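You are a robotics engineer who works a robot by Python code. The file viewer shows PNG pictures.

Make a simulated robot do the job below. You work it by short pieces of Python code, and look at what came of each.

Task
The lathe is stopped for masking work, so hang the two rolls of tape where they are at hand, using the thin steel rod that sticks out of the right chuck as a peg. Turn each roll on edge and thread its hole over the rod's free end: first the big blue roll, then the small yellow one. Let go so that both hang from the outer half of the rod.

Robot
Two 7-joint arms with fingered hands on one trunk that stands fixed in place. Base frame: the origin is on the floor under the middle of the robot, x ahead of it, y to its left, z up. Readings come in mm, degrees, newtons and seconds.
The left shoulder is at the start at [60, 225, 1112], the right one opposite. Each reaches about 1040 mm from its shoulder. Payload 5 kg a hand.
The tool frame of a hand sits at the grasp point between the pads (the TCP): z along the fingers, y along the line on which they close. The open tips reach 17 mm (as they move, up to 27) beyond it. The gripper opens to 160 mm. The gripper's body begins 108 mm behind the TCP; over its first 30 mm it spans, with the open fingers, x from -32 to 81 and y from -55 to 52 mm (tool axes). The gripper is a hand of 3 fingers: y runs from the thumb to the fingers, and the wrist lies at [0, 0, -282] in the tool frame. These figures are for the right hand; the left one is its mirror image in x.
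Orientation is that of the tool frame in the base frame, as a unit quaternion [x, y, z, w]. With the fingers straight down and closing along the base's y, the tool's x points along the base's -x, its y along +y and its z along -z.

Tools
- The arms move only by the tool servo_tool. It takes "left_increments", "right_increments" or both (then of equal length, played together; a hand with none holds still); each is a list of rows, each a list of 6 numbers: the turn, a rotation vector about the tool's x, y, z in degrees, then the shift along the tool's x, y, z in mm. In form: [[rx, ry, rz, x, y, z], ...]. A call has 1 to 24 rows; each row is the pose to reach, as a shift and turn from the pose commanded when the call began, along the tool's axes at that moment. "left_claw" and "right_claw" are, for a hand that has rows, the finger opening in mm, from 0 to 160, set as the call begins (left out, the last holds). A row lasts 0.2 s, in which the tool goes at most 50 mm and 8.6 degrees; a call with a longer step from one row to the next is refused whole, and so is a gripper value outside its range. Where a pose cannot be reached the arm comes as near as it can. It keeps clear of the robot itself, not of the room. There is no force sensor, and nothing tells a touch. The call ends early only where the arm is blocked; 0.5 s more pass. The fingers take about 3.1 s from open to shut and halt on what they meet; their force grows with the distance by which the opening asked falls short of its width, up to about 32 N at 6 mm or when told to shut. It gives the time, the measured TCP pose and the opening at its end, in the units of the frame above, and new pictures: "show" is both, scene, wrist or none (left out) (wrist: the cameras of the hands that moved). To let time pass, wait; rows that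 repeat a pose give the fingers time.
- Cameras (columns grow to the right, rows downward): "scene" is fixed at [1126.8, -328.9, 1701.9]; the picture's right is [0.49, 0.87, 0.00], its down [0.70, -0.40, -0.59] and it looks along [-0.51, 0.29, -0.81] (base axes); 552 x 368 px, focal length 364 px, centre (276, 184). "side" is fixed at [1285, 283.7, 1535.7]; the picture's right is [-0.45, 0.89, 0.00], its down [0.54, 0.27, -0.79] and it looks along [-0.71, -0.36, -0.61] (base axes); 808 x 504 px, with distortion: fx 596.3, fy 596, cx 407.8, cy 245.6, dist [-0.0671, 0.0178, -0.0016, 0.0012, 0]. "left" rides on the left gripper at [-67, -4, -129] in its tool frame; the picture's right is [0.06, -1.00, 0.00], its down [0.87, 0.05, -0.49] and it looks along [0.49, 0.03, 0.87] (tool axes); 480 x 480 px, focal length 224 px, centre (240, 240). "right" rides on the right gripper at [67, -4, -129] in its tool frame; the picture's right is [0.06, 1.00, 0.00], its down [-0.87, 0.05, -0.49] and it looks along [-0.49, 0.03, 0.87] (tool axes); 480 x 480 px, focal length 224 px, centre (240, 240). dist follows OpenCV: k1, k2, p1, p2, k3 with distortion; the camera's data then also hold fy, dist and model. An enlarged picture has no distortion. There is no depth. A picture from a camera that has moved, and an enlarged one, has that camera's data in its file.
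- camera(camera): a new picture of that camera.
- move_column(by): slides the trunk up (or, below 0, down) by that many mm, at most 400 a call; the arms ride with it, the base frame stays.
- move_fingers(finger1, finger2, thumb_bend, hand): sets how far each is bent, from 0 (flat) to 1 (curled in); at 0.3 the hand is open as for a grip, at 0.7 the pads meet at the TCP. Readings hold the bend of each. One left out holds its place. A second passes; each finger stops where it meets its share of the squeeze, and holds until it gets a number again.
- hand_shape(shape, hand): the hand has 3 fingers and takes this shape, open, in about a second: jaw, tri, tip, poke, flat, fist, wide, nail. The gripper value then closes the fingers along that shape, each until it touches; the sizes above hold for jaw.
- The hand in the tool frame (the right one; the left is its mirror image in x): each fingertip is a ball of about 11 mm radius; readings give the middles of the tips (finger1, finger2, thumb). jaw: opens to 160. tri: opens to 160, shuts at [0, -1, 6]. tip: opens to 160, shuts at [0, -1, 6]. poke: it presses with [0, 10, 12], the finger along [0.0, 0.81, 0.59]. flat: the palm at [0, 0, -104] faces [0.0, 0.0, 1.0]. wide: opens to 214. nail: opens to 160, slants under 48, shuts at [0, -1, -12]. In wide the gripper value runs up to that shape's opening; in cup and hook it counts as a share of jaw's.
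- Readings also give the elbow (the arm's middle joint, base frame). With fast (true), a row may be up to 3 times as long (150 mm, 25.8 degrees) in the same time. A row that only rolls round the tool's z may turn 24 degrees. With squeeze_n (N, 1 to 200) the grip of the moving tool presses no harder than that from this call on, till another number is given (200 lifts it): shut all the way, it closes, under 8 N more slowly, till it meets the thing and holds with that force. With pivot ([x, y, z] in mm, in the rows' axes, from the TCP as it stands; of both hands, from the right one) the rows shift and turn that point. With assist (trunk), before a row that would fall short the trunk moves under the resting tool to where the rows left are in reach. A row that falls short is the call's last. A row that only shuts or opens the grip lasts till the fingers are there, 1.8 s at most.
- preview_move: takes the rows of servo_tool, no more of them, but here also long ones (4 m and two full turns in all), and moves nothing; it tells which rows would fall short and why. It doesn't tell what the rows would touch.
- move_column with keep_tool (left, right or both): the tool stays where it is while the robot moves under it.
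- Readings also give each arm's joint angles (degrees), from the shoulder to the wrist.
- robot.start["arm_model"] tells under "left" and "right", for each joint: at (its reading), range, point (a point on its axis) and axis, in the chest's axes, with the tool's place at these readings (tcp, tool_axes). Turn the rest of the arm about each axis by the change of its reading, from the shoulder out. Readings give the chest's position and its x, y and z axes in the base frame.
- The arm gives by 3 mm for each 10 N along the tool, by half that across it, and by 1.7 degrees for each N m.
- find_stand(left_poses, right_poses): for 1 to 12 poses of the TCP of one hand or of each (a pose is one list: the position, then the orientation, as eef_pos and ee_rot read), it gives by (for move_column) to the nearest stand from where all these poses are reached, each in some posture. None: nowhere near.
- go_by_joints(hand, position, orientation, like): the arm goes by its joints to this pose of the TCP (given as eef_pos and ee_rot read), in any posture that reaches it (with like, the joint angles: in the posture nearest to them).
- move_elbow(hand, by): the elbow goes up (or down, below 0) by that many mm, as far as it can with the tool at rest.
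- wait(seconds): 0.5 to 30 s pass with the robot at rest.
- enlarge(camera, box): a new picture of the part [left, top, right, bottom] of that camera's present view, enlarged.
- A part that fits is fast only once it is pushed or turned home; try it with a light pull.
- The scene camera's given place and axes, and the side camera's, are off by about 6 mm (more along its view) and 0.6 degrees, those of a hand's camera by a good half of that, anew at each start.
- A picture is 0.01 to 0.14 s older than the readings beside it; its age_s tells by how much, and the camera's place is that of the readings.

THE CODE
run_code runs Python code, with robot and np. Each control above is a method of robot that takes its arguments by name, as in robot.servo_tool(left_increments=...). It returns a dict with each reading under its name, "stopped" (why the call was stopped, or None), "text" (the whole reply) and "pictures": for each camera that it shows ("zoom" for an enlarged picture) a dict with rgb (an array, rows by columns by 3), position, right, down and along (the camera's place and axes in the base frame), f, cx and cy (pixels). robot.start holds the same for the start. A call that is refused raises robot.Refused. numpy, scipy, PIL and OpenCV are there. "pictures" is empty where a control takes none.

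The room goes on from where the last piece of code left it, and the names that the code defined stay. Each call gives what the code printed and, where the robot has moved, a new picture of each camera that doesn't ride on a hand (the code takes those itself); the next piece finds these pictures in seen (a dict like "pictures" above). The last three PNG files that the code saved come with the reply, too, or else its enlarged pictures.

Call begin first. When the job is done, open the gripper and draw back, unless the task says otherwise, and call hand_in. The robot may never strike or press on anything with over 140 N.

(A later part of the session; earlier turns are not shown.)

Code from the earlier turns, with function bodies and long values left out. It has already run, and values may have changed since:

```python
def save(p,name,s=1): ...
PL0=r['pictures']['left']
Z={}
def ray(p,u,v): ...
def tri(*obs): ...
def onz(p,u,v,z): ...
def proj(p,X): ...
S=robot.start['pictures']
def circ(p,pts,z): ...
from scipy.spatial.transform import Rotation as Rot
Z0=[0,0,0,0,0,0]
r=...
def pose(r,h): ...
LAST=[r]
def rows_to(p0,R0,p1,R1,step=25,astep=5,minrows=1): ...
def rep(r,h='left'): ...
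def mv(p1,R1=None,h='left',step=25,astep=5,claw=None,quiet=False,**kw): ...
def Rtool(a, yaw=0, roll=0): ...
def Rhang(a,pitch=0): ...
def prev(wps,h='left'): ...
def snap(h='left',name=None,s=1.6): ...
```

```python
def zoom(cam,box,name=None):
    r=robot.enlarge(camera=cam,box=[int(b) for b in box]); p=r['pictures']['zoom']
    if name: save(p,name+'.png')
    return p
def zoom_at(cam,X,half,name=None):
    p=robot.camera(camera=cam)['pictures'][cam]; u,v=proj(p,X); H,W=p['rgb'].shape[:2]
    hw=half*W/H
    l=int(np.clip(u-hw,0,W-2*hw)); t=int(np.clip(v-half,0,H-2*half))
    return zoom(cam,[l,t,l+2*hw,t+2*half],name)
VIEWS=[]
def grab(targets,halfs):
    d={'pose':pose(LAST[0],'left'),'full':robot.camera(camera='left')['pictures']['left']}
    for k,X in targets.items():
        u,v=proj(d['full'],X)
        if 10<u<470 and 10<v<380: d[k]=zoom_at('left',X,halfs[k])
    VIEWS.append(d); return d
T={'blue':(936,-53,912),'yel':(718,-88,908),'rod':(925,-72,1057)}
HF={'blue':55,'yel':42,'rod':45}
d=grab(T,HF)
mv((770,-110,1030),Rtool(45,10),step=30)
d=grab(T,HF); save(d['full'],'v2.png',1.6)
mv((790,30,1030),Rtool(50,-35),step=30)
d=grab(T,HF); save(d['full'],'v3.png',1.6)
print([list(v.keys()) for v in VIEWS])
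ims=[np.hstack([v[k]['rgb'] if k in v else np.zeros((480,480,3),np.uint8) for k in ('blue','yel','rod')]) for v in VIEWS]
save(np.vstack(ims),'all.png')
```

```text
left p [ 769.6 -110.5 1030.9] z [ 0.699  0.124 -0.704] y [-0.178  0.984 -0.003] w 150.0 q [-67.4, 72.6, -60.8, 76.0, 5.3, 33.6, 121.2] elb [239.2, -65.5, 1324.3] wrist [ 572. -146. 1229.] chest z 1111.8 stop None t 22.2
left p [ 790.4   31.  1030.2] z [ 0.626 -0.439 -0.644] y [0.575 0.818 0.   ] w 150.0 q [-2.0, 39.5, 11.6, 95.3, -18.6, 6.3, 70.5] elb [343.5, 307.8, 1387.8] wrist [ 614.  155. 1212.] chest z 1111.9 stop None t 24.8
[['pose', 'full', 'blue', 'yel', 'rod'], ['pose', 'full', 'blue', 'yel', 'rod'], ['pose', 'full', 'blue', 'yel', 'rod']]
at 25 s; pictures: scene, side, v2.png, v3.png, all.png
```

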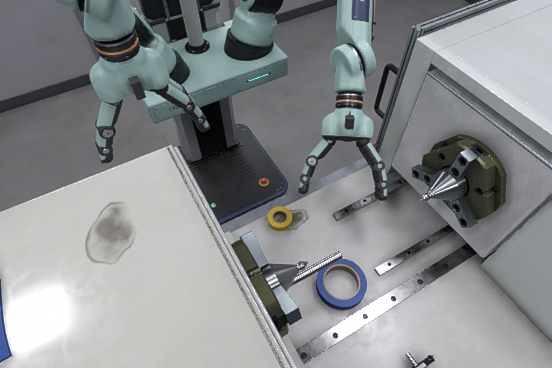

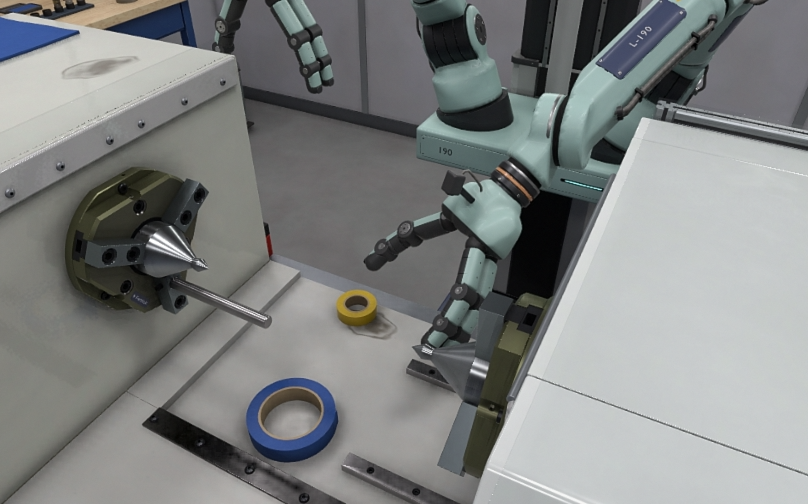

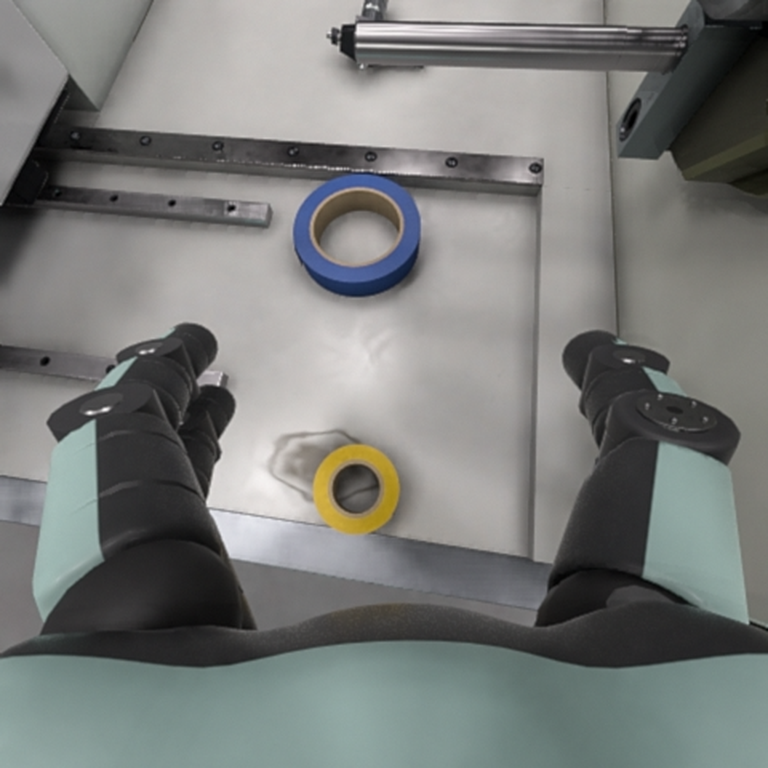

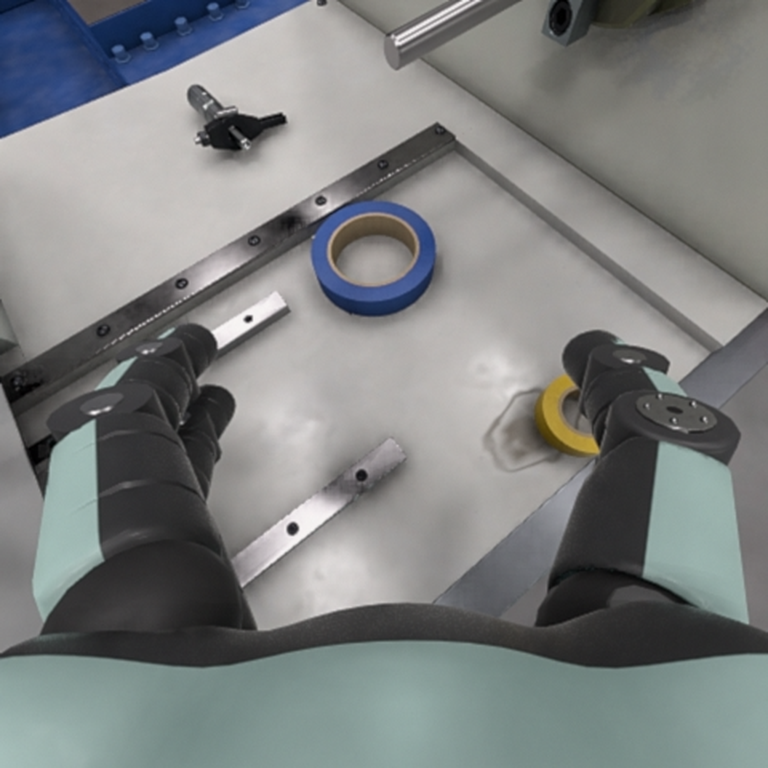

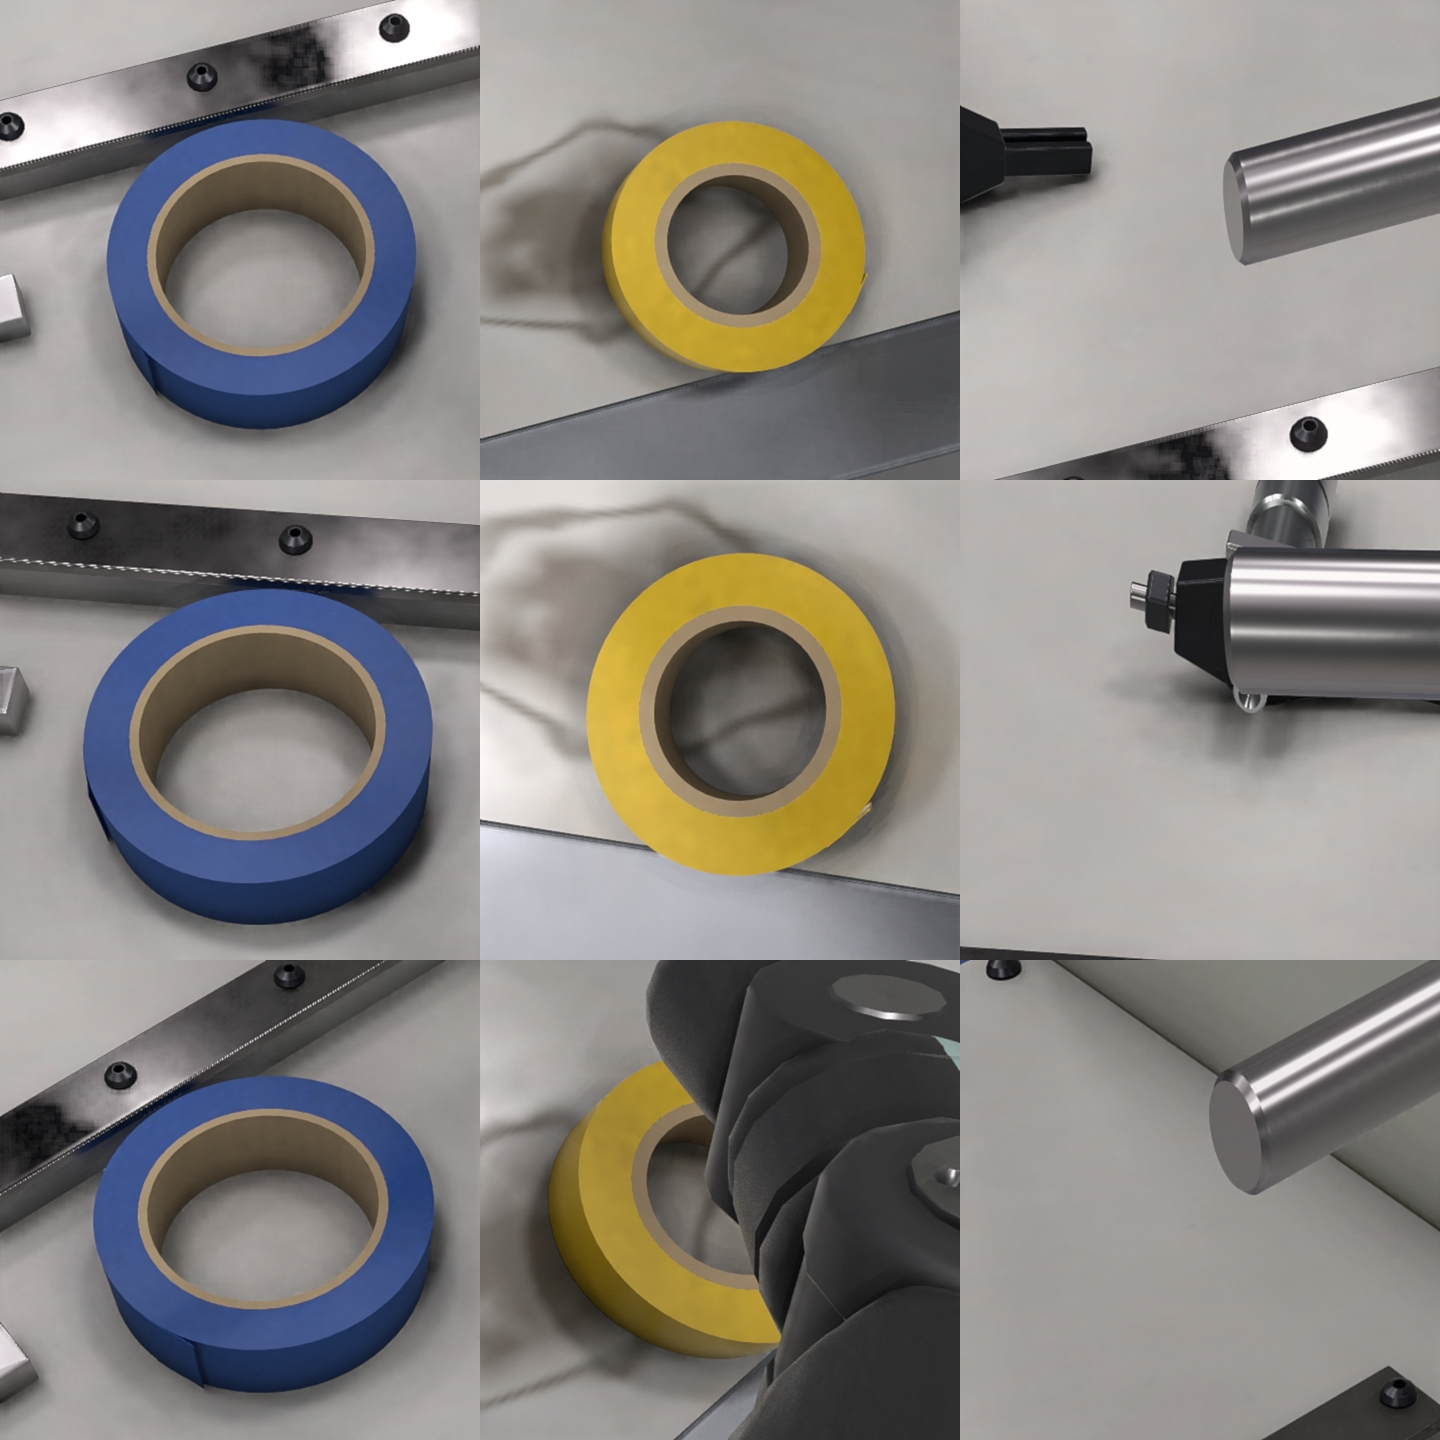

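```python
import cv2
from scipy.optimize import least_squares
def colmask(p,col):
    im=p['rgb'].astype(float); R_,G_,B_=im[...,0],im[...,1],im[...,2]
    if col=='blue': m=(B_-R_)/(B_+R_+1)>0.12
    else: m=(G_-B_)/(G_+B_+1)>0.33
    return m.astype(np.uint8)
def inner_edge(p,col):
    m=colmask(p,col); m=cv2.morphologyEx(m,cv2.MORPH_OPEN,np.ones((3,3),np.uint8))
    cs,h=cv2.findContours(m,cv2.RETR_CCOMP,cv2.CHAIN_APPROX_NONE)
    best=max([c for c,hh in zip(cs,h[0]) if hh[3]>=0],key=cv2.contourArea)
    pts=best[:,0,:].astype(float)+0.5
    c=pts.mean(0); pts=pts-(pts-c)/np.linalg.norm(pts-c,axis=1)[:,None]*0.5
    return pts[np.linspace(0,len(pts)-1,24).astype(int)]
Z['r_blue']=zoom('right',[290,260,360,330]); Z['r_yel']=zoom('right',[310,190,360,240])
obsC=[]
for i,v in enumerate(VIEWS):
    obsC.append(('left',v['blue'],'blue',inner_edge(v['blue'],'blue')))
    if i<2: obsC.append(('left',v['yel'],'yel',inner_edge(v['yel'],'yel')))
obsC+= [('side',Z['side_blue'],'blue',inner_edge(Z['side_blue'],'blue')),('side',Z['side_yel'],'yel',inner_edge(Z['side_yel'],'yel')),
        ('scene',Z['scene_yel'],'yel',inner_edge(Z['scene_yel'],'yel')),('right',Z['r_blue'],'blue',inner_edge(Z['r_blue'],'blue')),('right',Z['r_yel'],'yel',inner_edge(Z['r_yel'],'yel'))]
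obsC.append(('scene',Z['scene_rod'],'blue',np.array([(306,215),(442,235),(380,294),(330,276),(420,277),(410,175)],float)))
for c,p,n,pts in obsC: print(c,n,circ(p,pts,912 if n=='blue' else 908)[:2],np.abs(circ(p,pts,912)[2]).max())
obsP=[('left',VIEWS[0]['rod'],'rod',(1234-960,211)),('left',VIEWS[2]['rod'],'rod',(1235.5-960,1134-960)),('left',VIEWS[1]['rod'],'rod',(1233-960,621-480)),
 ('side',Z['side_rod'],'rod',(604,409.5)),('scene',Z['scene_rod'],'rod',(370,127)),('right',Z['right_rod'],'rod',(355,255)),
 ('left',VIEWS[0]['blue'],'b1',(202,73)),('left',VIEWS[1]['blue'],'b1',(295,533-480)),('left',VIEWS[2]['blue'],'b1',(120,1072-960)),('side',Z['side_blue'],'b1',(196,472)),('scene',Z['scene_rod'],'b1',(461,355)),('right',Z['right_rod'],'b1',(269,169)),
 ('left',VIEWS[0]['blue'],'b2',(394,24)),('left',VIEWS[0]['rod'],'b2',(1310-960,426)),('left',VIEWS[2]['blue'],'b2',(290,971-960)),('side',Z['side_bed'],'b2',(109,389)),('right',Z['right_rod'],'b2',(174,164)),
 ('left',VIEWS[2]['rod'],'b4',(1400-960,1385-960)),('side',Z['side_bed'],'b4',(23,346)),('right',Z['right_rod'],'b4',(78,161)),('left',VIEWS[0]['full'],'b4',(504/1.6,112/1.6)),('left',VIEWS[1]['full'],'b4',(536/1.6,166/1.6)),
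 ('side',Z['side_rod'],'cone',(405,230)),('scene',Z['scene_rod'],'cone',(252,153))]
for n in ('rod','b1','b2','b4'):
    print(n,tri(*[(p,u,v) for c,p,m,(u,v) in obsP if m==n]),tri(*[(p,u,v) for c,p,m,(u,v) in obsP if m==n and c=='left']))
```

```text
left blue (array([930.4, -58.2]), np.float64(81.0)) 0.3
left yel (array([716.4, -91.6]), np.float64(40.4)) 0.1
left blue (array([933.3, -58. ]), np.float64(80.3)) 0.3
left yel (array([720.5, -90.9]), np.float64(40.1)) 0.1
left blue (array([931.6, -57.4]), np.float64(80.6)) 0.3
side blue (array([936.4, -59. ]), np.float64(82.7)) 0.3
side yel (array([720.8, -90.7]), np.float64(40.9)) 0.2
scene yel (array([716.7, -84.8]), np.float64(41.2)) 0.3
right blue (array([937.3, -53.1]), np.float64(82.6)) 0.3
right yel (array([719.2, -88.6]), np.float64(40.7)) 0.1
scene blue (array([932.6, -50. ]), np.float64(83.3)) 1.2
rod (array([ 922.1,  -74.1, 1053. ]), [2.9, 2.0, 2.8, 4.8, 4.2, 5.5]) (array([ 922.4,  -76.3, 1050.7]), [0.5, 0.3, 0.4])
b1 (array([1018.7,  -55.1,  906.4]), [4.1, 2.1, 3.2, 5.3, 5.8, 5.1]) (array([1016.8,  -57.1,  905.2]), [1.1, 1.4, 0.6])
b2 (array([1018.2, -133. ,  905.4]), [2.2, 1.8, 1.8, 5.9, 6.3]) (array([1019.1, -134.7,  902. ]), [0.5, 0.5, 0.1])
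b4 (array([1019.4, -209.1,  905.1]), [2.2, 6.5, 5.5, 3.6, 0.9]) (array([1014.7, -207.3,  906.8]), [0.4, 1.4, 1.4])
at 25 s; pictures: 055_zoom.png, 056_zoom.png
```

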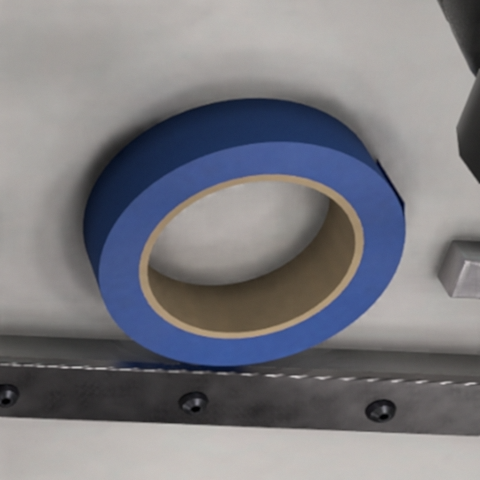

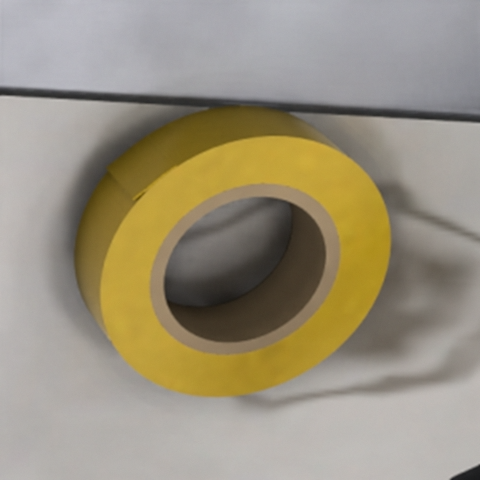

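```python
CAMS=['left','right','side','scene']
def corr(p,c6):
    B=np.c_[p['right'],p['down'],p['along']]
    B2=B@Rot.from_rotvec(c6[:3],degrees=True).as_matrix()
    q=dict(p); q['position']=np.array(p['position'])+B@c6[3:]; q['right'],q['down'],q['along']=B2.T
    return q
def rays(p,pts):
    pts=np.atleast_2d(np.array(pts,float))
    if 'dist' in p: return np.array(p['position']),np.array([ray(p,u,v)[1] for u,v in pts])
    d=p['along'][None]+((pts[:,:1]-p['cx'])/p['f'])*p['right'][None]+((pts[:,1:]-p['cy'])/p['f'])*p['down'][None]
    return np.array(p['position']),d/np.linalg.norm(d,axis=1)[:,None]
def bundle(obsC,obsP,PN,init,extra=None):
    def unpack(x):
        C={c:x[6*i:6*i+6] for i,c in enumerate(CAMS)}
        return C,{'blue':x[24:28],'yel':x[28:32]},{n:x[32+3*i:35+3*i] for i,n in enumerate(PN)}
    def res(x):
        C,Rl,P=unpack(x); out=[]
        for c in CAMS:
            sr,st=(0.22,2.2) if c in('left','right') else (0.4,4.5)
            out+=list(C[c][:3]/sr)+list(C[c][3:]/st)
        for c,p,n,pts in obsC:
            o,d=rays(corr(p,C[c]),pts); k=Rl[n]
            X=o+d*((k[2]-o[2])/d[:,2])[:,None]
            out+=list((np.linalg.norm(X[:,:2]-k[:2],axis=1)-k[3])/(0.35*np.sqrt(len(pts)/3)))
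        for c,p,n,uv in obsP:
            q=corr(p,C[c]); X=P[n] if isinstance(n,str) else n
            dist=np.linalg.norm(X-q['position'])
            out+=list((proj(q,X)-uv)*dist/q['f']/np.hypot(0.5,1.0*dist/q['f']))
        return np.array(out)
    x0=np.r_[np.zeros(24),[933,-56,912,41],[718,-90,908,20],np.concatenate([init[n] for n in PN])]
    s=least_squares(res,x0,loss='soft_l1'); cov=np.linalg.inv(s.jac.T@s.jac); sd=np.sqrt(np.diag(cov))
    return unpack(s.x),unpack(sd),s
PN=['rod','b1','b2','b4','cone']
INIT={'rod':[922,-74,1053],'b1':[1018,-55,906],'b2':[1018,-133,906],'b4':[1018,-209,906],'cone':[925,-149,1108]}
(C,RL,P),(sC,sRL,sP),s=bundle(obsC,obsP,PN,INIT)
np.set_printoptions(suppress=True,precision=2,linewidth=160)
print(s.cost,np.abs(s.fun).max());print(C);print(RL,sRL);print(P,sP)
```

```text
44.87430385187315 7.551542282669431
{'left': array([ 0.48, -0.61, -0.26, -0.13,  0.9 , -9.02]), 'right': array([-0.05,  0.07,  0.06,  0.07,  1.73, -3.68]), 'side': array([ 0.26, -0.05, -0.61,  1.81, -1.97,  6.49]), 'scene': array([ 0.05, -0.24, -0.16,  1.06,  0.58,  1.76])}
{'blue': array([933.35, -54.29, 920.59,  40.81]), 'yel': array([718.37, -88.93, 914.72,  20.29])} {'blue': array([0.44, 0.46, 2.16, 0.2 ]), 'yel': array([1.1 , 0.74, 2.32, 0.13])}
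{'rod': array([ 923.12,  -73.63, 1059.69]), 'b1': array([1018.14,  -52.75,  915.36]), 'b2': array([1018.5 , -128.98,  915.17]), 'b4': array([1019.51, -205.07,  914.59]), 'cone': array([ 922.39, -149.35, 1108.28])} {'rod': array([0.5 , 0.56, 1.99]), 'b1': array([0.69, 0.58, 2.19]), 'b2': array([0.87, 0.81, 2.25]), 'b4': array([0.98, 1.13, 2.24]), 'cone': array([0.97, 0.99, 2.16])}
at 25 s; pictures: none, as the robot has not moved
```

```python
for c,p,n,uv in obsP:
    q=corr(p,C[c]); dist=np.linalg.norm(P[n]-q['position']); print(c,n,((proj(q,P[n])-uv)*dist/q['f']).round(1),end='; ')
print()
for c,p,n,pts in obsC: print(c,n,circ(corr(p,C[c]),pts,RL[n][2])[:2])
from scipy.optimize import brentq
def rad(p,uv,k,z): return np.linalg.norm(onz(p,*uv,z)[:2]-k[:2])
for n,p,top,bot,itop,ibot in [('blue',Z['side_blue'],[(184,254),(412,58),(365,391),(540,310)],(370,445),(408,106),(420,161)),('yel',Z['side_yel'],[(234,250),(388,143),(524,236),(372,342)],(378,406),(382,185),(388,250))]:
    q=corr(p,C['side']); c2,D,_=circ(q,top,RL[n][2]); Ri=rad(q,itop,c2,RL[n][2])
    zb=brentq(lambda z:rad(q,bot,c2,z)-D/2,RL[n][2]-40,RL[n][2]); zi=brentq(lambda z:rad(q,ibot,c2,z)-Ri,RL[n][2]-32,RL[n][2]-5) if n=='blue' else 0
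    print(n,'OD',D,'ID',2*Ri,'h',RL[n][2]-zb,'bed',zb,zi)
q=corr(VIEWS[1]['rod'],C['left']); print('rod dia',(696-548)/q['f']*((P['rod']+[0,-15,0]-q['position'])@q['along'])*np.cos(np.radians(43)))
o,d1=ray(q,400,548-480);o,d2=ray(q,400,696-480); print('dia',np.arccos(d1@d2)*np.linalg.norm(P['rod']+[0,-12,0]-o))
q=corr(VIEWS[1]['full'],C['left'])
print('rod base',tri((q,684/1.6,49/1.6),(corr(Z['side_rod'],C['side']),287,277)))
print('rod line pt',tri((q,684/1.6,49/1.6),(corr(VIEWS[0]['full'],C['left']),652/1.6,0),(corr(Z['side_rod'],C['side']),287,277)))
```

```text
left rod [-0.4  0.3]; left rod [0.1 0.2]; left rod [-0.  -0.3]; side rod [-0.1 -0.3]; scene rod [-0. -0.]; right rod [-6.4  0.7]; left b1 [-0.3 -0.1]; left b1 [0.2 0.2]; left b1 [ 0.2 -0.3]; side b1 [0.3 0.4]; scene b1 [-0.2 -1.2]; right b1 [-2.3  1.5]; left b2 [ 0.2 -0.3]; left b2 [-0.5  1. ]; left b2 [ 0.3 -0.3]; side b2 [0.8 0.2]; right b2 [-2.   2.5]; left b4 [-0.1  0.6]; side b4 [ 0.9 -0.1]; right b4 [-1.4  2. ]; left b4 [ 0.3 -2.2]; left b4 [ 1.  -1.2]; side cone [ 0.1 -0.1]; scene cone [0.  0.2]; 
left blue (array([933.2, -54.4]), np.float64(81.8))
left yel (array([717.9, -89.2]), np.float64(40.6))
left blue (array([933.2, -54.1]), np.float64(81.3))
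left yel (array([718.9, -88.8]), np.float64(40.5))
left blue (array([933.6, -54.2]), np.float64(81.5))
side blue (array([933.3, -54.1]), np.float64(81.5))
side yel (array([718.3, -88.9]), np.float64(40.5))
scene yel (array([718.4, -88.9]), np.float64(40.8))
right blue (array([933.8, -54.7]), np.float64(81.9))
right yel (array([718.3, -88.9]), np.float64(40.5))
scene blue (array([932.6, -54.3]), np.float64(82.2))
blue OD 110.8 ID 75.53126112816838 h 24.994134564864567 bed 895.5983322680901 895.666461077784
yel OD 61.4 ID 34.532586622855085 h 18.529945787461315 bed 896.1852246206606 0
rod dia 15.348825843112179
dia 15.22117989421773
rod base (array([ 923.1, -217.9, 1061.1]), [1.1, 1.1])
rod line pt (array([ 922.6, -218.6, 1061.4]), [0.7, 1.5, 1.8])
at 25 s; pictures: none, as the robot has not moved
```

```python
qv=[corr(v['full'],C['left']) for v in VIEWS]
print('rail2 near corner',onz(qv[0],300/1.6,238/1.6,908),onz(qv[2],290/1.6,306/1.6,908),'far',onz(qv[0],296/1.6,221/1.6,908))
print('rail1 corners',onz(qv[0],336/1.6,398/1.6,908),onz(qv[0],331/1.6,376/1.6,908))
mv((780,-20,1030),Rtool(45,-12),step=30)
r=robot.move_column(by=-100,keep_tool='both'); LAST[0]=r; rep(r); rep(r,'right')
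BED=895.6
def pinch_pose(c,h,a,yaw,roll,m=(7.5,-0.5,5.5)):
    R=Rtool(a,yaw,roll); return np.array([c[0],c[1],BED+h])-R.apply(m),R
def tips(r=None):
    r=r or LAST[0]; p,R=pose(r,'left'); return (p+R.apply(r['left_fingertips'])).round(1)
pg,Rg=pinch_pose((933.3,-54.3),13,52,-4,5)
print(pg,[ (pg+Rg.apply(t)).round(1) for t in [(-15,77,6),(15,77,6),(0,-78,5),(-67,-4,-129),(-81,-4,-108),(-81,-4,-138)]])
mv(pg+[-70,0,45],Rg,step=25,claw=134)
print(tips())
V=snap()
```

```text
rail2 near corner [938.64  33.83 908.  ] [938.88  34.2  908.  ] far [958.74  33.88 908.  ]
rail1 corners [769.22  34.9  908.  ] [790.64  34.81 908.  ]
left p [ 778.4  -20.4 1028.1] z [ 0.69 -0.15 -0.71] y [ 0.21  0.98 -0.  ] w 150.0 q [-47.7, 48.5, -36.3, 93.7, -0.8, 7.8, 97.7] elb [293.5, 98.4, 1417.7] wrist [ 584.   21. 1228.] chest z 1111.9 stop None t 26.4
left p [ 778.7  -20.6 1028.4] z [ 0.69 -0.15 -0.71] y [ 0.21  0.98 -0.  ] w 150.0 q [-52.6, 43.4, -41.1, 87.1, -1.6, 22.7, 90.4] elb [263.0, 109.0, 1344.0] wrist [ 584.   21. 1228.] chest z 1013.5 stop None t 28.6
right p [ 607.7 -293.8 1209.9] z [ 0.  0. -1.] y [0. 1. 0.] w 160.0 q [-12.6, 29.2, -5.0, 43.9, -72.5, 140.1, -141.6] elb [281.2, -293.9, 1338.9] wrist [ 608. -294. 1492.] chest z 1013.5 stop None t 28.6
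[933.56 -54.63 917.9 ] [array([952.8,  20.2, 932.7]), array([934.5,  23.6, 909.2]), array([ 932.1, -132.2,  908. ]), array([ 872.2,  -65.9, 1049.3]), array([ 897.3,  -67.5, 1047.4]), array([ 873.6,  -67.4, 1065.8])]
left p [866.  -53.3 961.8] z [ 0.79  0.   -0.61] y [0.07 0.99 0.09] w 132.1 q [-53.2, 65.8, -51.6, 72.0, 3.4, 18.2, 104.2] elb [313.8, 8.3, 1244.3] wrist [ 643.  -54. 1135.] chest z 1013.5 stop None t 30.1
[[ 886.    20.9  976.6]
 [ 867.1   24.5  953.1]
 [ 864.6 -131.1  951.2]]
at 30 s; pictures: scene, side, left.png
```

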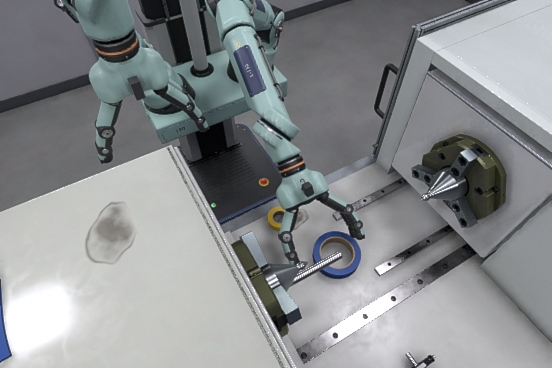

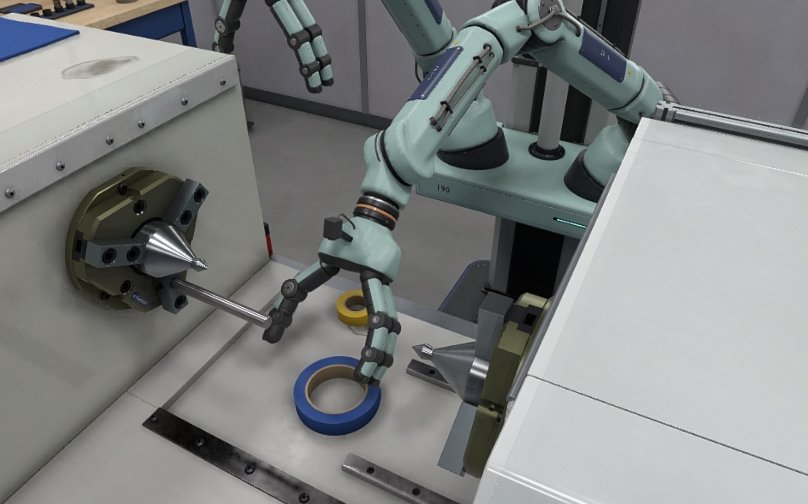

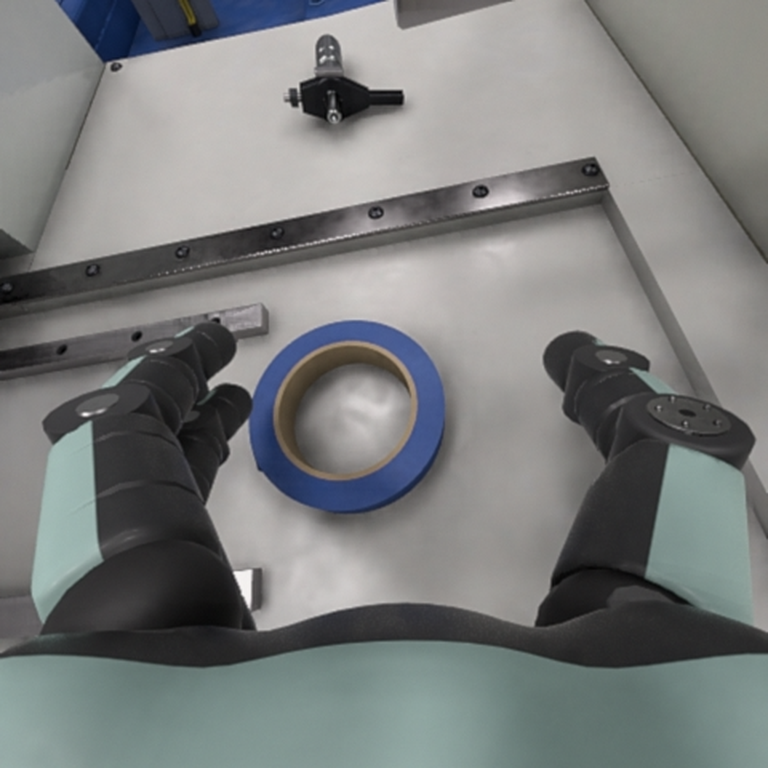

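```python
def locate(col,cam,guess,half,z,name=None):
    p=zoom_at(cam,guess,half,name); q=corr(p,C[cam]); c2,D,rs=circ(q,inner_edge(p,col),z); return c2,D,np.abs(rs).max(),p
print(locate('blue','left',(875,-35,920),75,920.6)[:3])
r=robot.wait(seconds=2); LAST[0]=r; rep(r)
a=locate('blue','left',(875,-35,920),75,920.6,'lb'); print(a[:3])
print(locate('blue','right',(875,-35,920),35,920.6,'rb')[:3])
try: print(locate('yel','right',(718,-89,915),25,914.7)[:3])
except Exception as e: print(e)
p=zoom_at('side',(870,-40,930),90,'sb')
```

```text
(array([870.3, -23.4]), np.float64(81.4), np.float64(0.2))
left p [865.3 -54.8 962.9] z [ 0.79 -0.   -0.61] y [0.07 0.99 0.09] w 132.9 q [-53.2, 65.8, -51.6, 72.1, 3.5, 18.0, 104.3] elb [309.9, 8.4, 1243.9] wrist [ 642.  -55. 1135.] chest z 1013.5 stop None t 32.3
(array([857.2, -16.8]), np.float64(81.4), np.float64(0.2))
Traceback (most recent call last):
  File "code14", line 6, in <module>
    print(locate('blue','right',(875,-35,920),35,920.6,'rb')[:3])
          ~~~~~~^^^^^^^^^^^^^^^^^^^^^^^^^^^^^^^^^^^^^^^^^^^^
  File "code14", line 2, in locate
    p=zoom_at(cam,guess,half,name); q=corr(p,C[cam]); c2,D,rs=circ(q,inner_edge(p,col),z); return c2,D,np.abs(rs).max(),p
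                                                                     ~~~~~~~~~~^^^^^^^
  File "code10", line 11, in inner_edge
    best=max([c for c,hh in zip(cs,h[0]) if hh[3]>=0],key=cv2.contourArea)
ValueError: max() iterable argument is empty
at 32 s; pictures: scene, side, lb.png, rb.png
```

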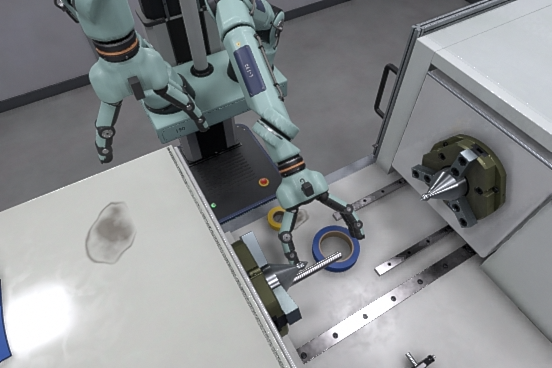

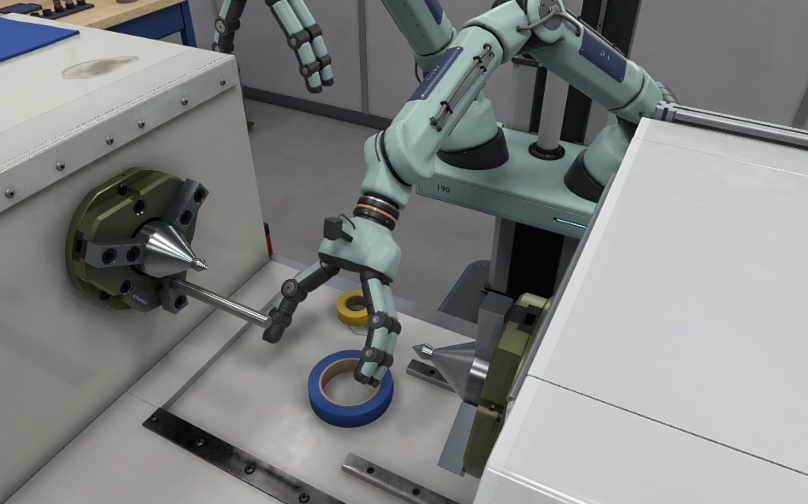

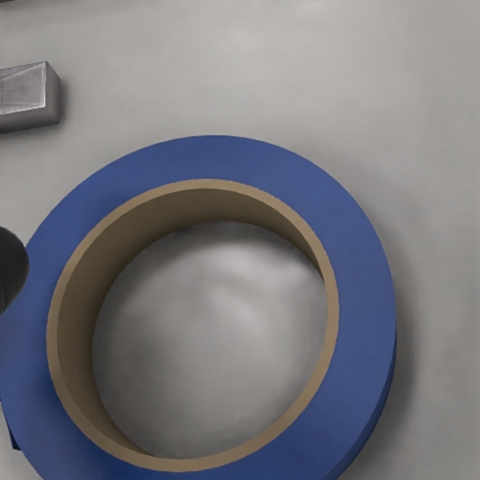

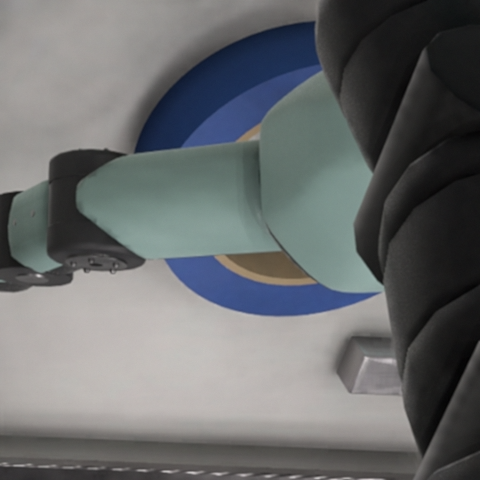

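```python
for i in range(3):
    r=robot.wait(seconds=2); LAST[0]=r
    a=locate('blue','left',(857,-17,920),80,920.6,'lb'); print(r['t'],a[:3])
print(locate('yel','right',(718,-89,915),25,914.7,'ry')[:3])
```

```text
34.3 (array([857.2, -16.7]), np.float64(81.4), np.float64(0.1))
36.3 (array([857.2, -16.7]), np.float64(81.4), np.float64(0.2))
38.3 (array([857.2, -16.8]), np.float64(81.4), np.float64(0.2))
(array([718. , -84.9]), np.float64(40.6), np.float64(0.1))
at 38 s; pictures: scene, side, lb.png, ry.png
```

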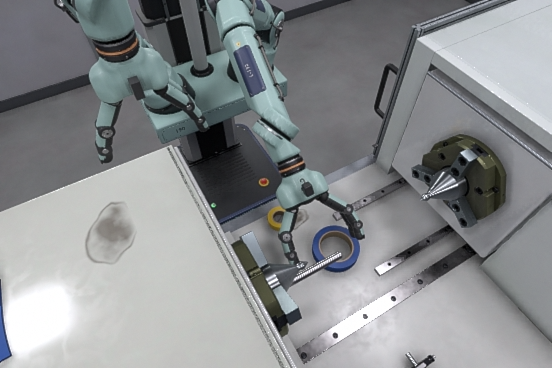

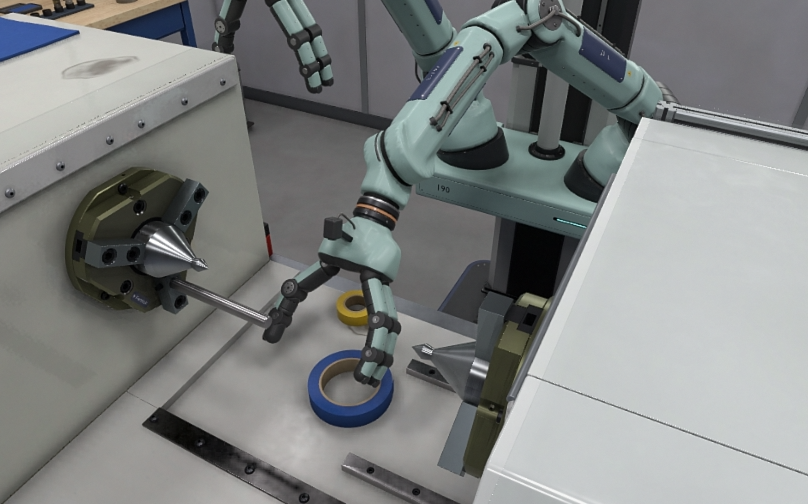

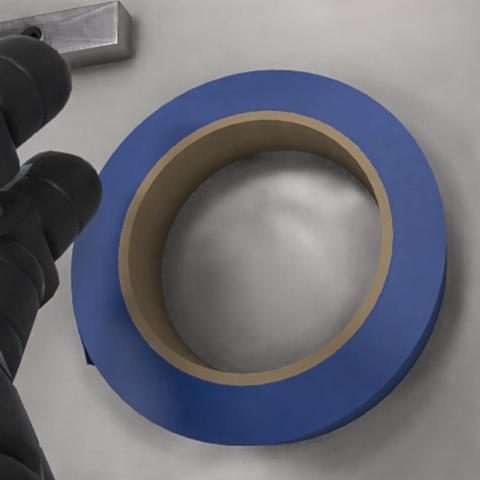

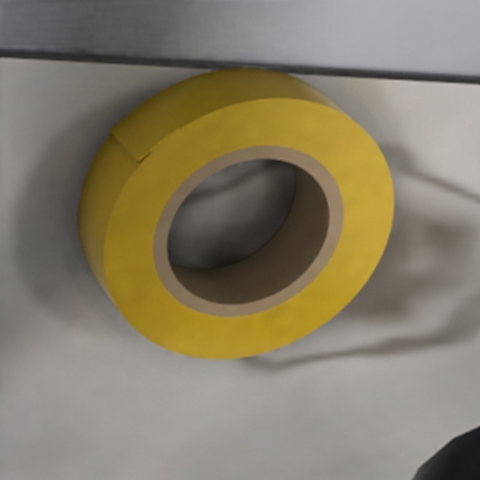

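```python
CMD={}
p0,R0=pose(LAST[0],'left'); CMD['left']=[0.5*(p0+np.array([865.6,-54,962.3])),Rg*Rot.from_rotvec(0.5*(Rg.inv()*R0).as_rotvec())]
def mv(p1,R1=None,h='left',step=25,astep=5,claw=None,quiet=False,blend=0.2,hold=0,**kw):
    p1=np.array(p1,float)
    if h not in CMD: CMD[h]=list(pose(LAST[0],h))
    if R1 is None: R1=CMD[h][1]
    for it in range(6):
        p0,R0=CMD[h]
        rows=rows_to(p0,R0,p1,R1,step,astep); rows=rows+[rows[-1]]*hold; use=rows[:24]
        a={h+'_increments':[[float(x) for x in row] for row in use]}
        if claw is not None and it==0: a[h+'_claw']=claw
        r=robot.servo_tool(**a,**kw); LAST[0]=r
        CMD[h]=[p0+R0.apply(use[-1][3:]),R0*Rot.from_rotvec(use[-1][:3],degrees=True)]
        if r['stopped']: CMD[h]=list(pose(r,h)); print(r['text']); break
        if len(rows)<=24: break
    pm,Rm=pose(r,h); dp=pm-CMD[h][0]; dr=(Rm*CMD[h][1].inv()).as_rotvec(degrees=True)
    CMD[h]=[CMD[h][0]+blend*dp,Rot.from_rotvec(blend*dr,degrees=True)*CMD[h][1]]
    if not quiet or r['stopped']: rep(r,h)
    print('   dev',dp.round(1),dr.round(2))
    return r
pg,Rg=pinch_pose((857.2,-16.7),18.5,32,-10,2,m=(0,-0.5,5.5))
print(pg,[ (pg+Rg.apply(t)).round(1) for t in [(-15,66,6),(15,66,6),(0,-67,5)]])
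mv(pg+[0,0,40],Rg,step=20,claw=140,blend=0.4)
print(tips())
def overlay(p,pts,rad=11,col=(255,0,0),im=None):
    im=p['rgb'].copy() if im is None else im
    for X in pts:
        X=np.array(X,float); v=X-p['position']; d=np.linalg.norm(v); v/=d
        e1=np.cross(v,[0,0,1.]);e1/=np.linalg.norm(e1);e2=np.cross(v,e1)
        for t in np.linspace(0,2*np.pi,40):
            u,w=proj(p,X+rad*(e1*np.cos(t)+e2*np.sin(t))); cv2.circle(im,(int(u),int(w)),1,col,-1)
    return im
tp=tips()
ims=[]
for X in (tp[:2].mean(0),tp[2]):
    p=zoom_at('left',X,55); im=overlay(p,tp); im=overlay(corr(p,C['left']),tp,col=(0,255,0),im=im); ims.append(im)
save(np.hstack(ims),'tips.png',1.4)
p=zoom_at('side',tp.mean(0)-[0,0,15],65); im=overlay(corr(p,C['side']),tp,col=(0,255,0)); save(im,'stips.png',1.3)
print(locate('blue','left',(857,-17,920),90,920.6)[:3])
```

```text
[854.39 -15.86 918.78] [array([881.5,  46.2, 923.9]), array([856.5,  51.2, 908.1]), array([845.4, -82.1, 912.2])]
left p [853.5 -16.8 959.6] z [ 0.53 -0.07 -0.85] y [0.18 0.98 0.03] w 138.4 q [-38.4, 61.4, -38.1, 54.2, -3.7, 52.9, 79.3] elb [363.9, 85.2, 1243.2] wrist [ 705.    2. 1199.] chest z 1013.5 stop None t 39.8
   dev [-0.9 -0.9  0.8] [-0.13  0.13 -0.21]
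[[883.3  58.8 964. ]
 [859.5  64.6 947.6]
 [841.2 -97.3 952. ]]
(array([858.5, -15.8]), np.float64(81.5), np.float64(0.2))
at 40 s; pictures: scene, side, tips.png, stips.png
```

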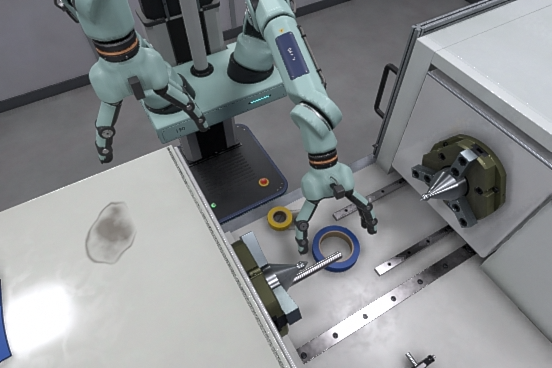

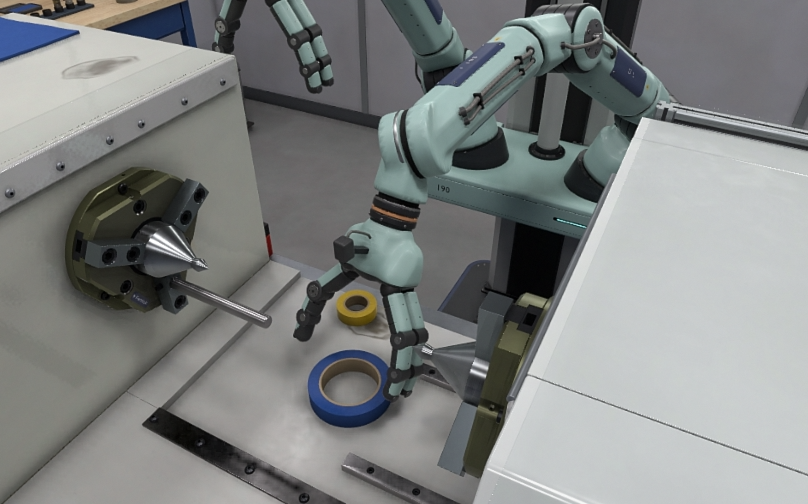

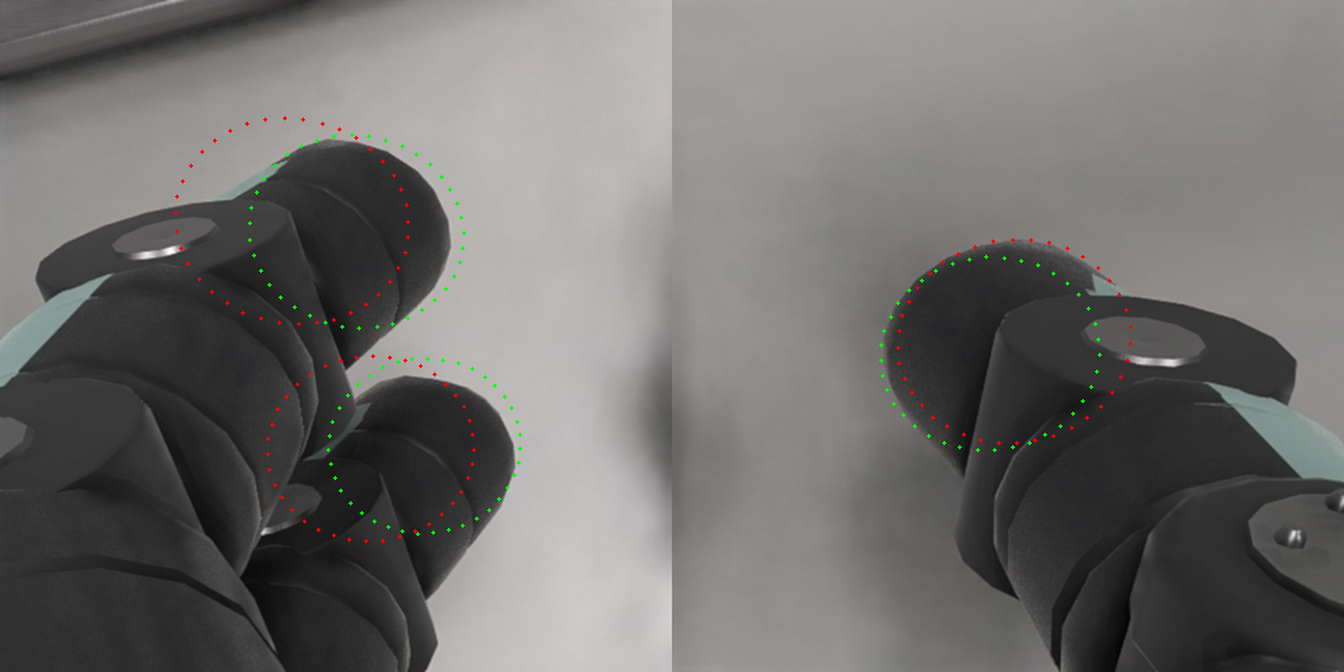

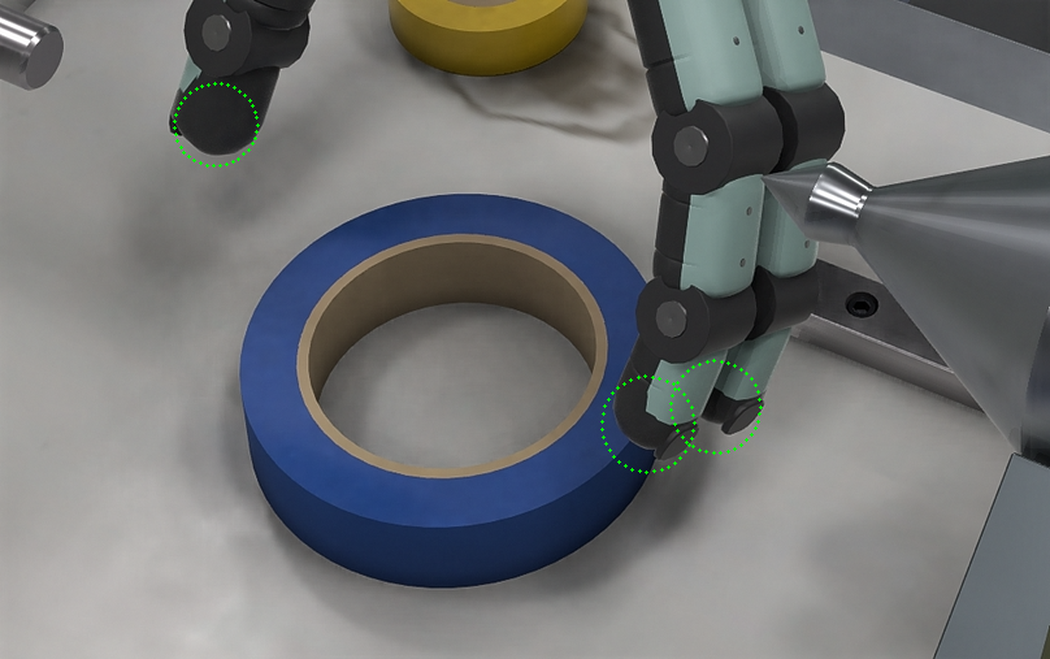

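```python
pg,Rg=pinch_pose((858,-16.2),18.5,32,-10,2,m=(0,-0.5,5.5))
mv(pg+[0,0,6],Rg,step=12)
print(tips())
for dz in (3,1,-1,-3,-5):
    r=mv(pg+[0,0,dz],Rg,blend=0,quiet=True)
    t=tips(); print(dz,'tip z',t[:,2],'tool',r['left_fingertips'],r['left_joint angles'])
    if (pose(r,'left')[0]-CMD['left'][0])[2]>2.5: break
p=zoom_at('side',tips().mean(0),60); im=overlay(corr(p,C['side']),tips(),col=(0,255,0)); save(im,'stips.png',1.3)
```

```text
left p [854.4 -13.4 925.6] z [ 0.52 -0.07 -0.85] y [0.17 0.98 0.03] w 138.4 q [-37.7, 62.5, -37.3, 57.2, -2.0, 47.8, 80.5] elb [367.8, 85.8, 1232.9] wrist [ 707.    5. 1165.] chest z 1013.5 stop None t 40.9
   dev [-0.8  2.   0.8] [-0.15  0.24 -0.1 ]
[[884.1  62.3 929.9]
 [860.2  68.  913.5]
 [842.2 -93.9 918.1]]
   dev [-0.8  0.2 -0.1] [-0.15  0.24 -0.1 ]
3 tip z [926.  909.6 914.2] tool [[-14.5, 79.8, 6.9], [15.0, 80.7, 7.9], [0.8, -81.6, 5.3]] [-37.7, 62.7, -37.3, 57.4, -1.9, 47.3, 80.6]
   dev [ 0.8 -0.4 -0.7] [-0.15  0.24 -0.1 ]
1 tip z [923.4 907.  911.6] tool [[-14.5, 79.8, 6.9], [15.0, 80.7, 7.9], [0.8, -81.6, 5.3]] [-37.6, 62.9, -37.2, 57.5, -1.8, 47.0, 80.7]
   dev [-0.6  0.4  0.6] [-0.15  0.24 -0.1 ]
-1 tip z [922.7 906.3 910.9] tool [[-14.5, 79.8, 6.9], [15.0, 80.7, 7.9], [0.8, -81.6, 5.3]] [-37.6, 62.9, -37.2, 57.8, -1.7, 46.7, 80.8]
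   dev [-1.2 -0.7 -0.5] [-0.15  0.24 -0.1 ]
-3 tip z [919.6 903.2 907.8] tool [[-14.5, 79.8, 6.9], [15.0, 80.7, 7.9], [0.8, -81.6, 5.3]] [-37.6, 62.9, -37.1, 58.2, -1.6, 46.3, 80.9]
   dev [-1.6  0.4  0.3] [-0.15  0.24 -0.1 ]
-5 tip z [918.4 903.9 906.6] tool [[-14.5, 79.8, 6.9], [14.7, 79.7, 5.9], [0.8, -81.6, 5.3]] [-37.6, 62.9, -37.1, 58.2, -1.5, 46.1, 81.0]
at 44 s; pictures: scene, side, stips.png
```

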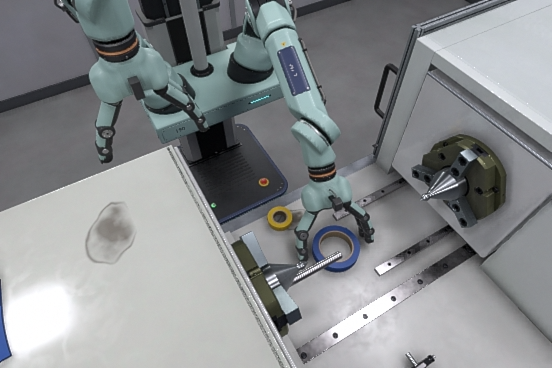

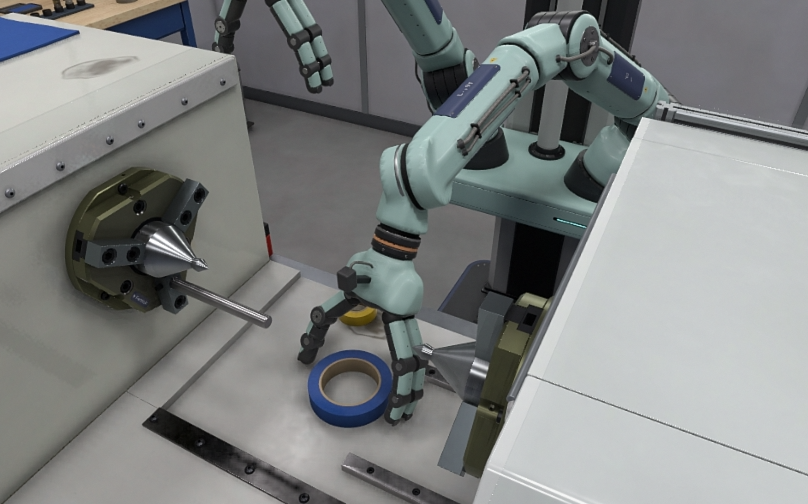

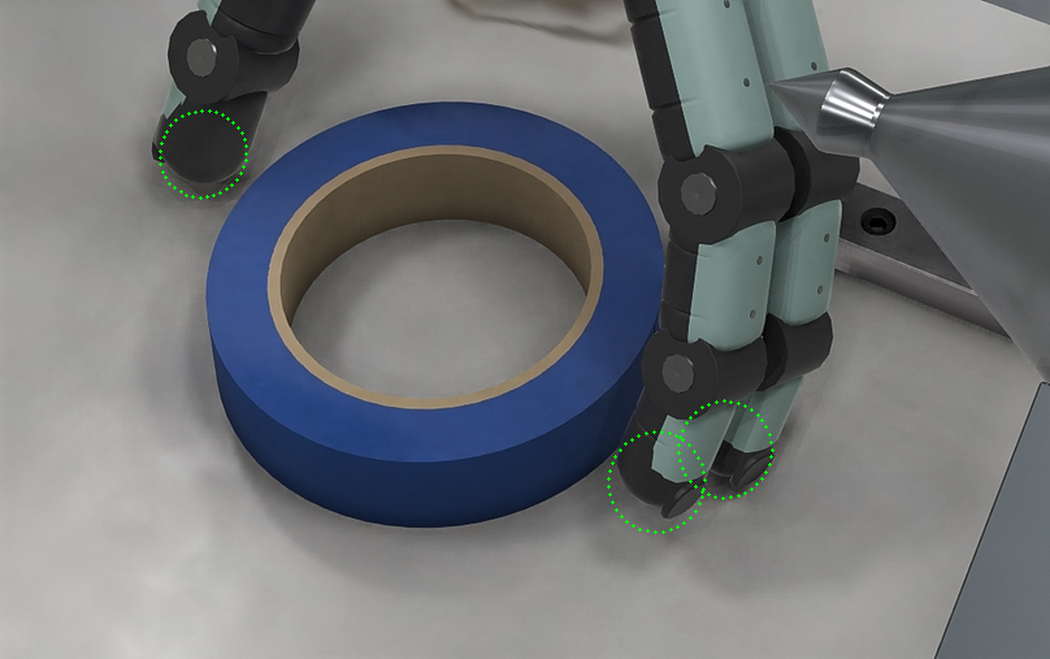

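```python
mv(pg+[0,0,-2.5],Rg,blend=0.1)
r=mv(CMD['left'][0],claw=96,hold=5,blend=0,squeeze_n=28)
print(r['left_fingertips'],r['left_bend']); print(tips())
p=zoom_at('side',tips().mean(0),60); im=overlay(corr(p,C['side']),tips(),col=(0,255,0)); save(im,'stips.png',1.3)
V=snap()
```

```text
left p [853.6 -14.4 917.1] z [ 0.53 -0.07 -0.85] y [0.17 0.98 0.03] w 138.5 q [-37.7, 62.9, -37.2, 58.1, -1.6, 46.4, 80.9] elb [370.1, 81.0, 1230.9] wrist [ 706.    4. 1156.] chest z 1013.4 stop None t 44.4
   dev [-1.6  1.   0.8] [-0.16  0.13 -0.1 ]
left p [854.8 -15.3 916.9] z [ 0.53 -0.06 -0.85] y [0.18 0.98 0.04] w 98.3 q [-37.8, 62.9, -37.3, 58.0, -1.7, 46.5, 80.9] elb [367.2, 82.9, 1231.5] wrist [ 707.    2. 1156.] chest z 1013.5 stop None t 47.1
   dev [-0.2 -0.   0.5] [ 0.11  0.09 -0.14]
[[-14.5, 57.8, 6.0], [15.0, 59.0, 5.7], [-0.3, -65.8, 5.3]] [0.46, 0.46, 0.44]
[[880.2  38.7 921.5]
 [855.7  44.9 906.3]
 [846.2 -80.4 910.2]]
at 47 s; pictures: scene, side, stips.png, left.png
```

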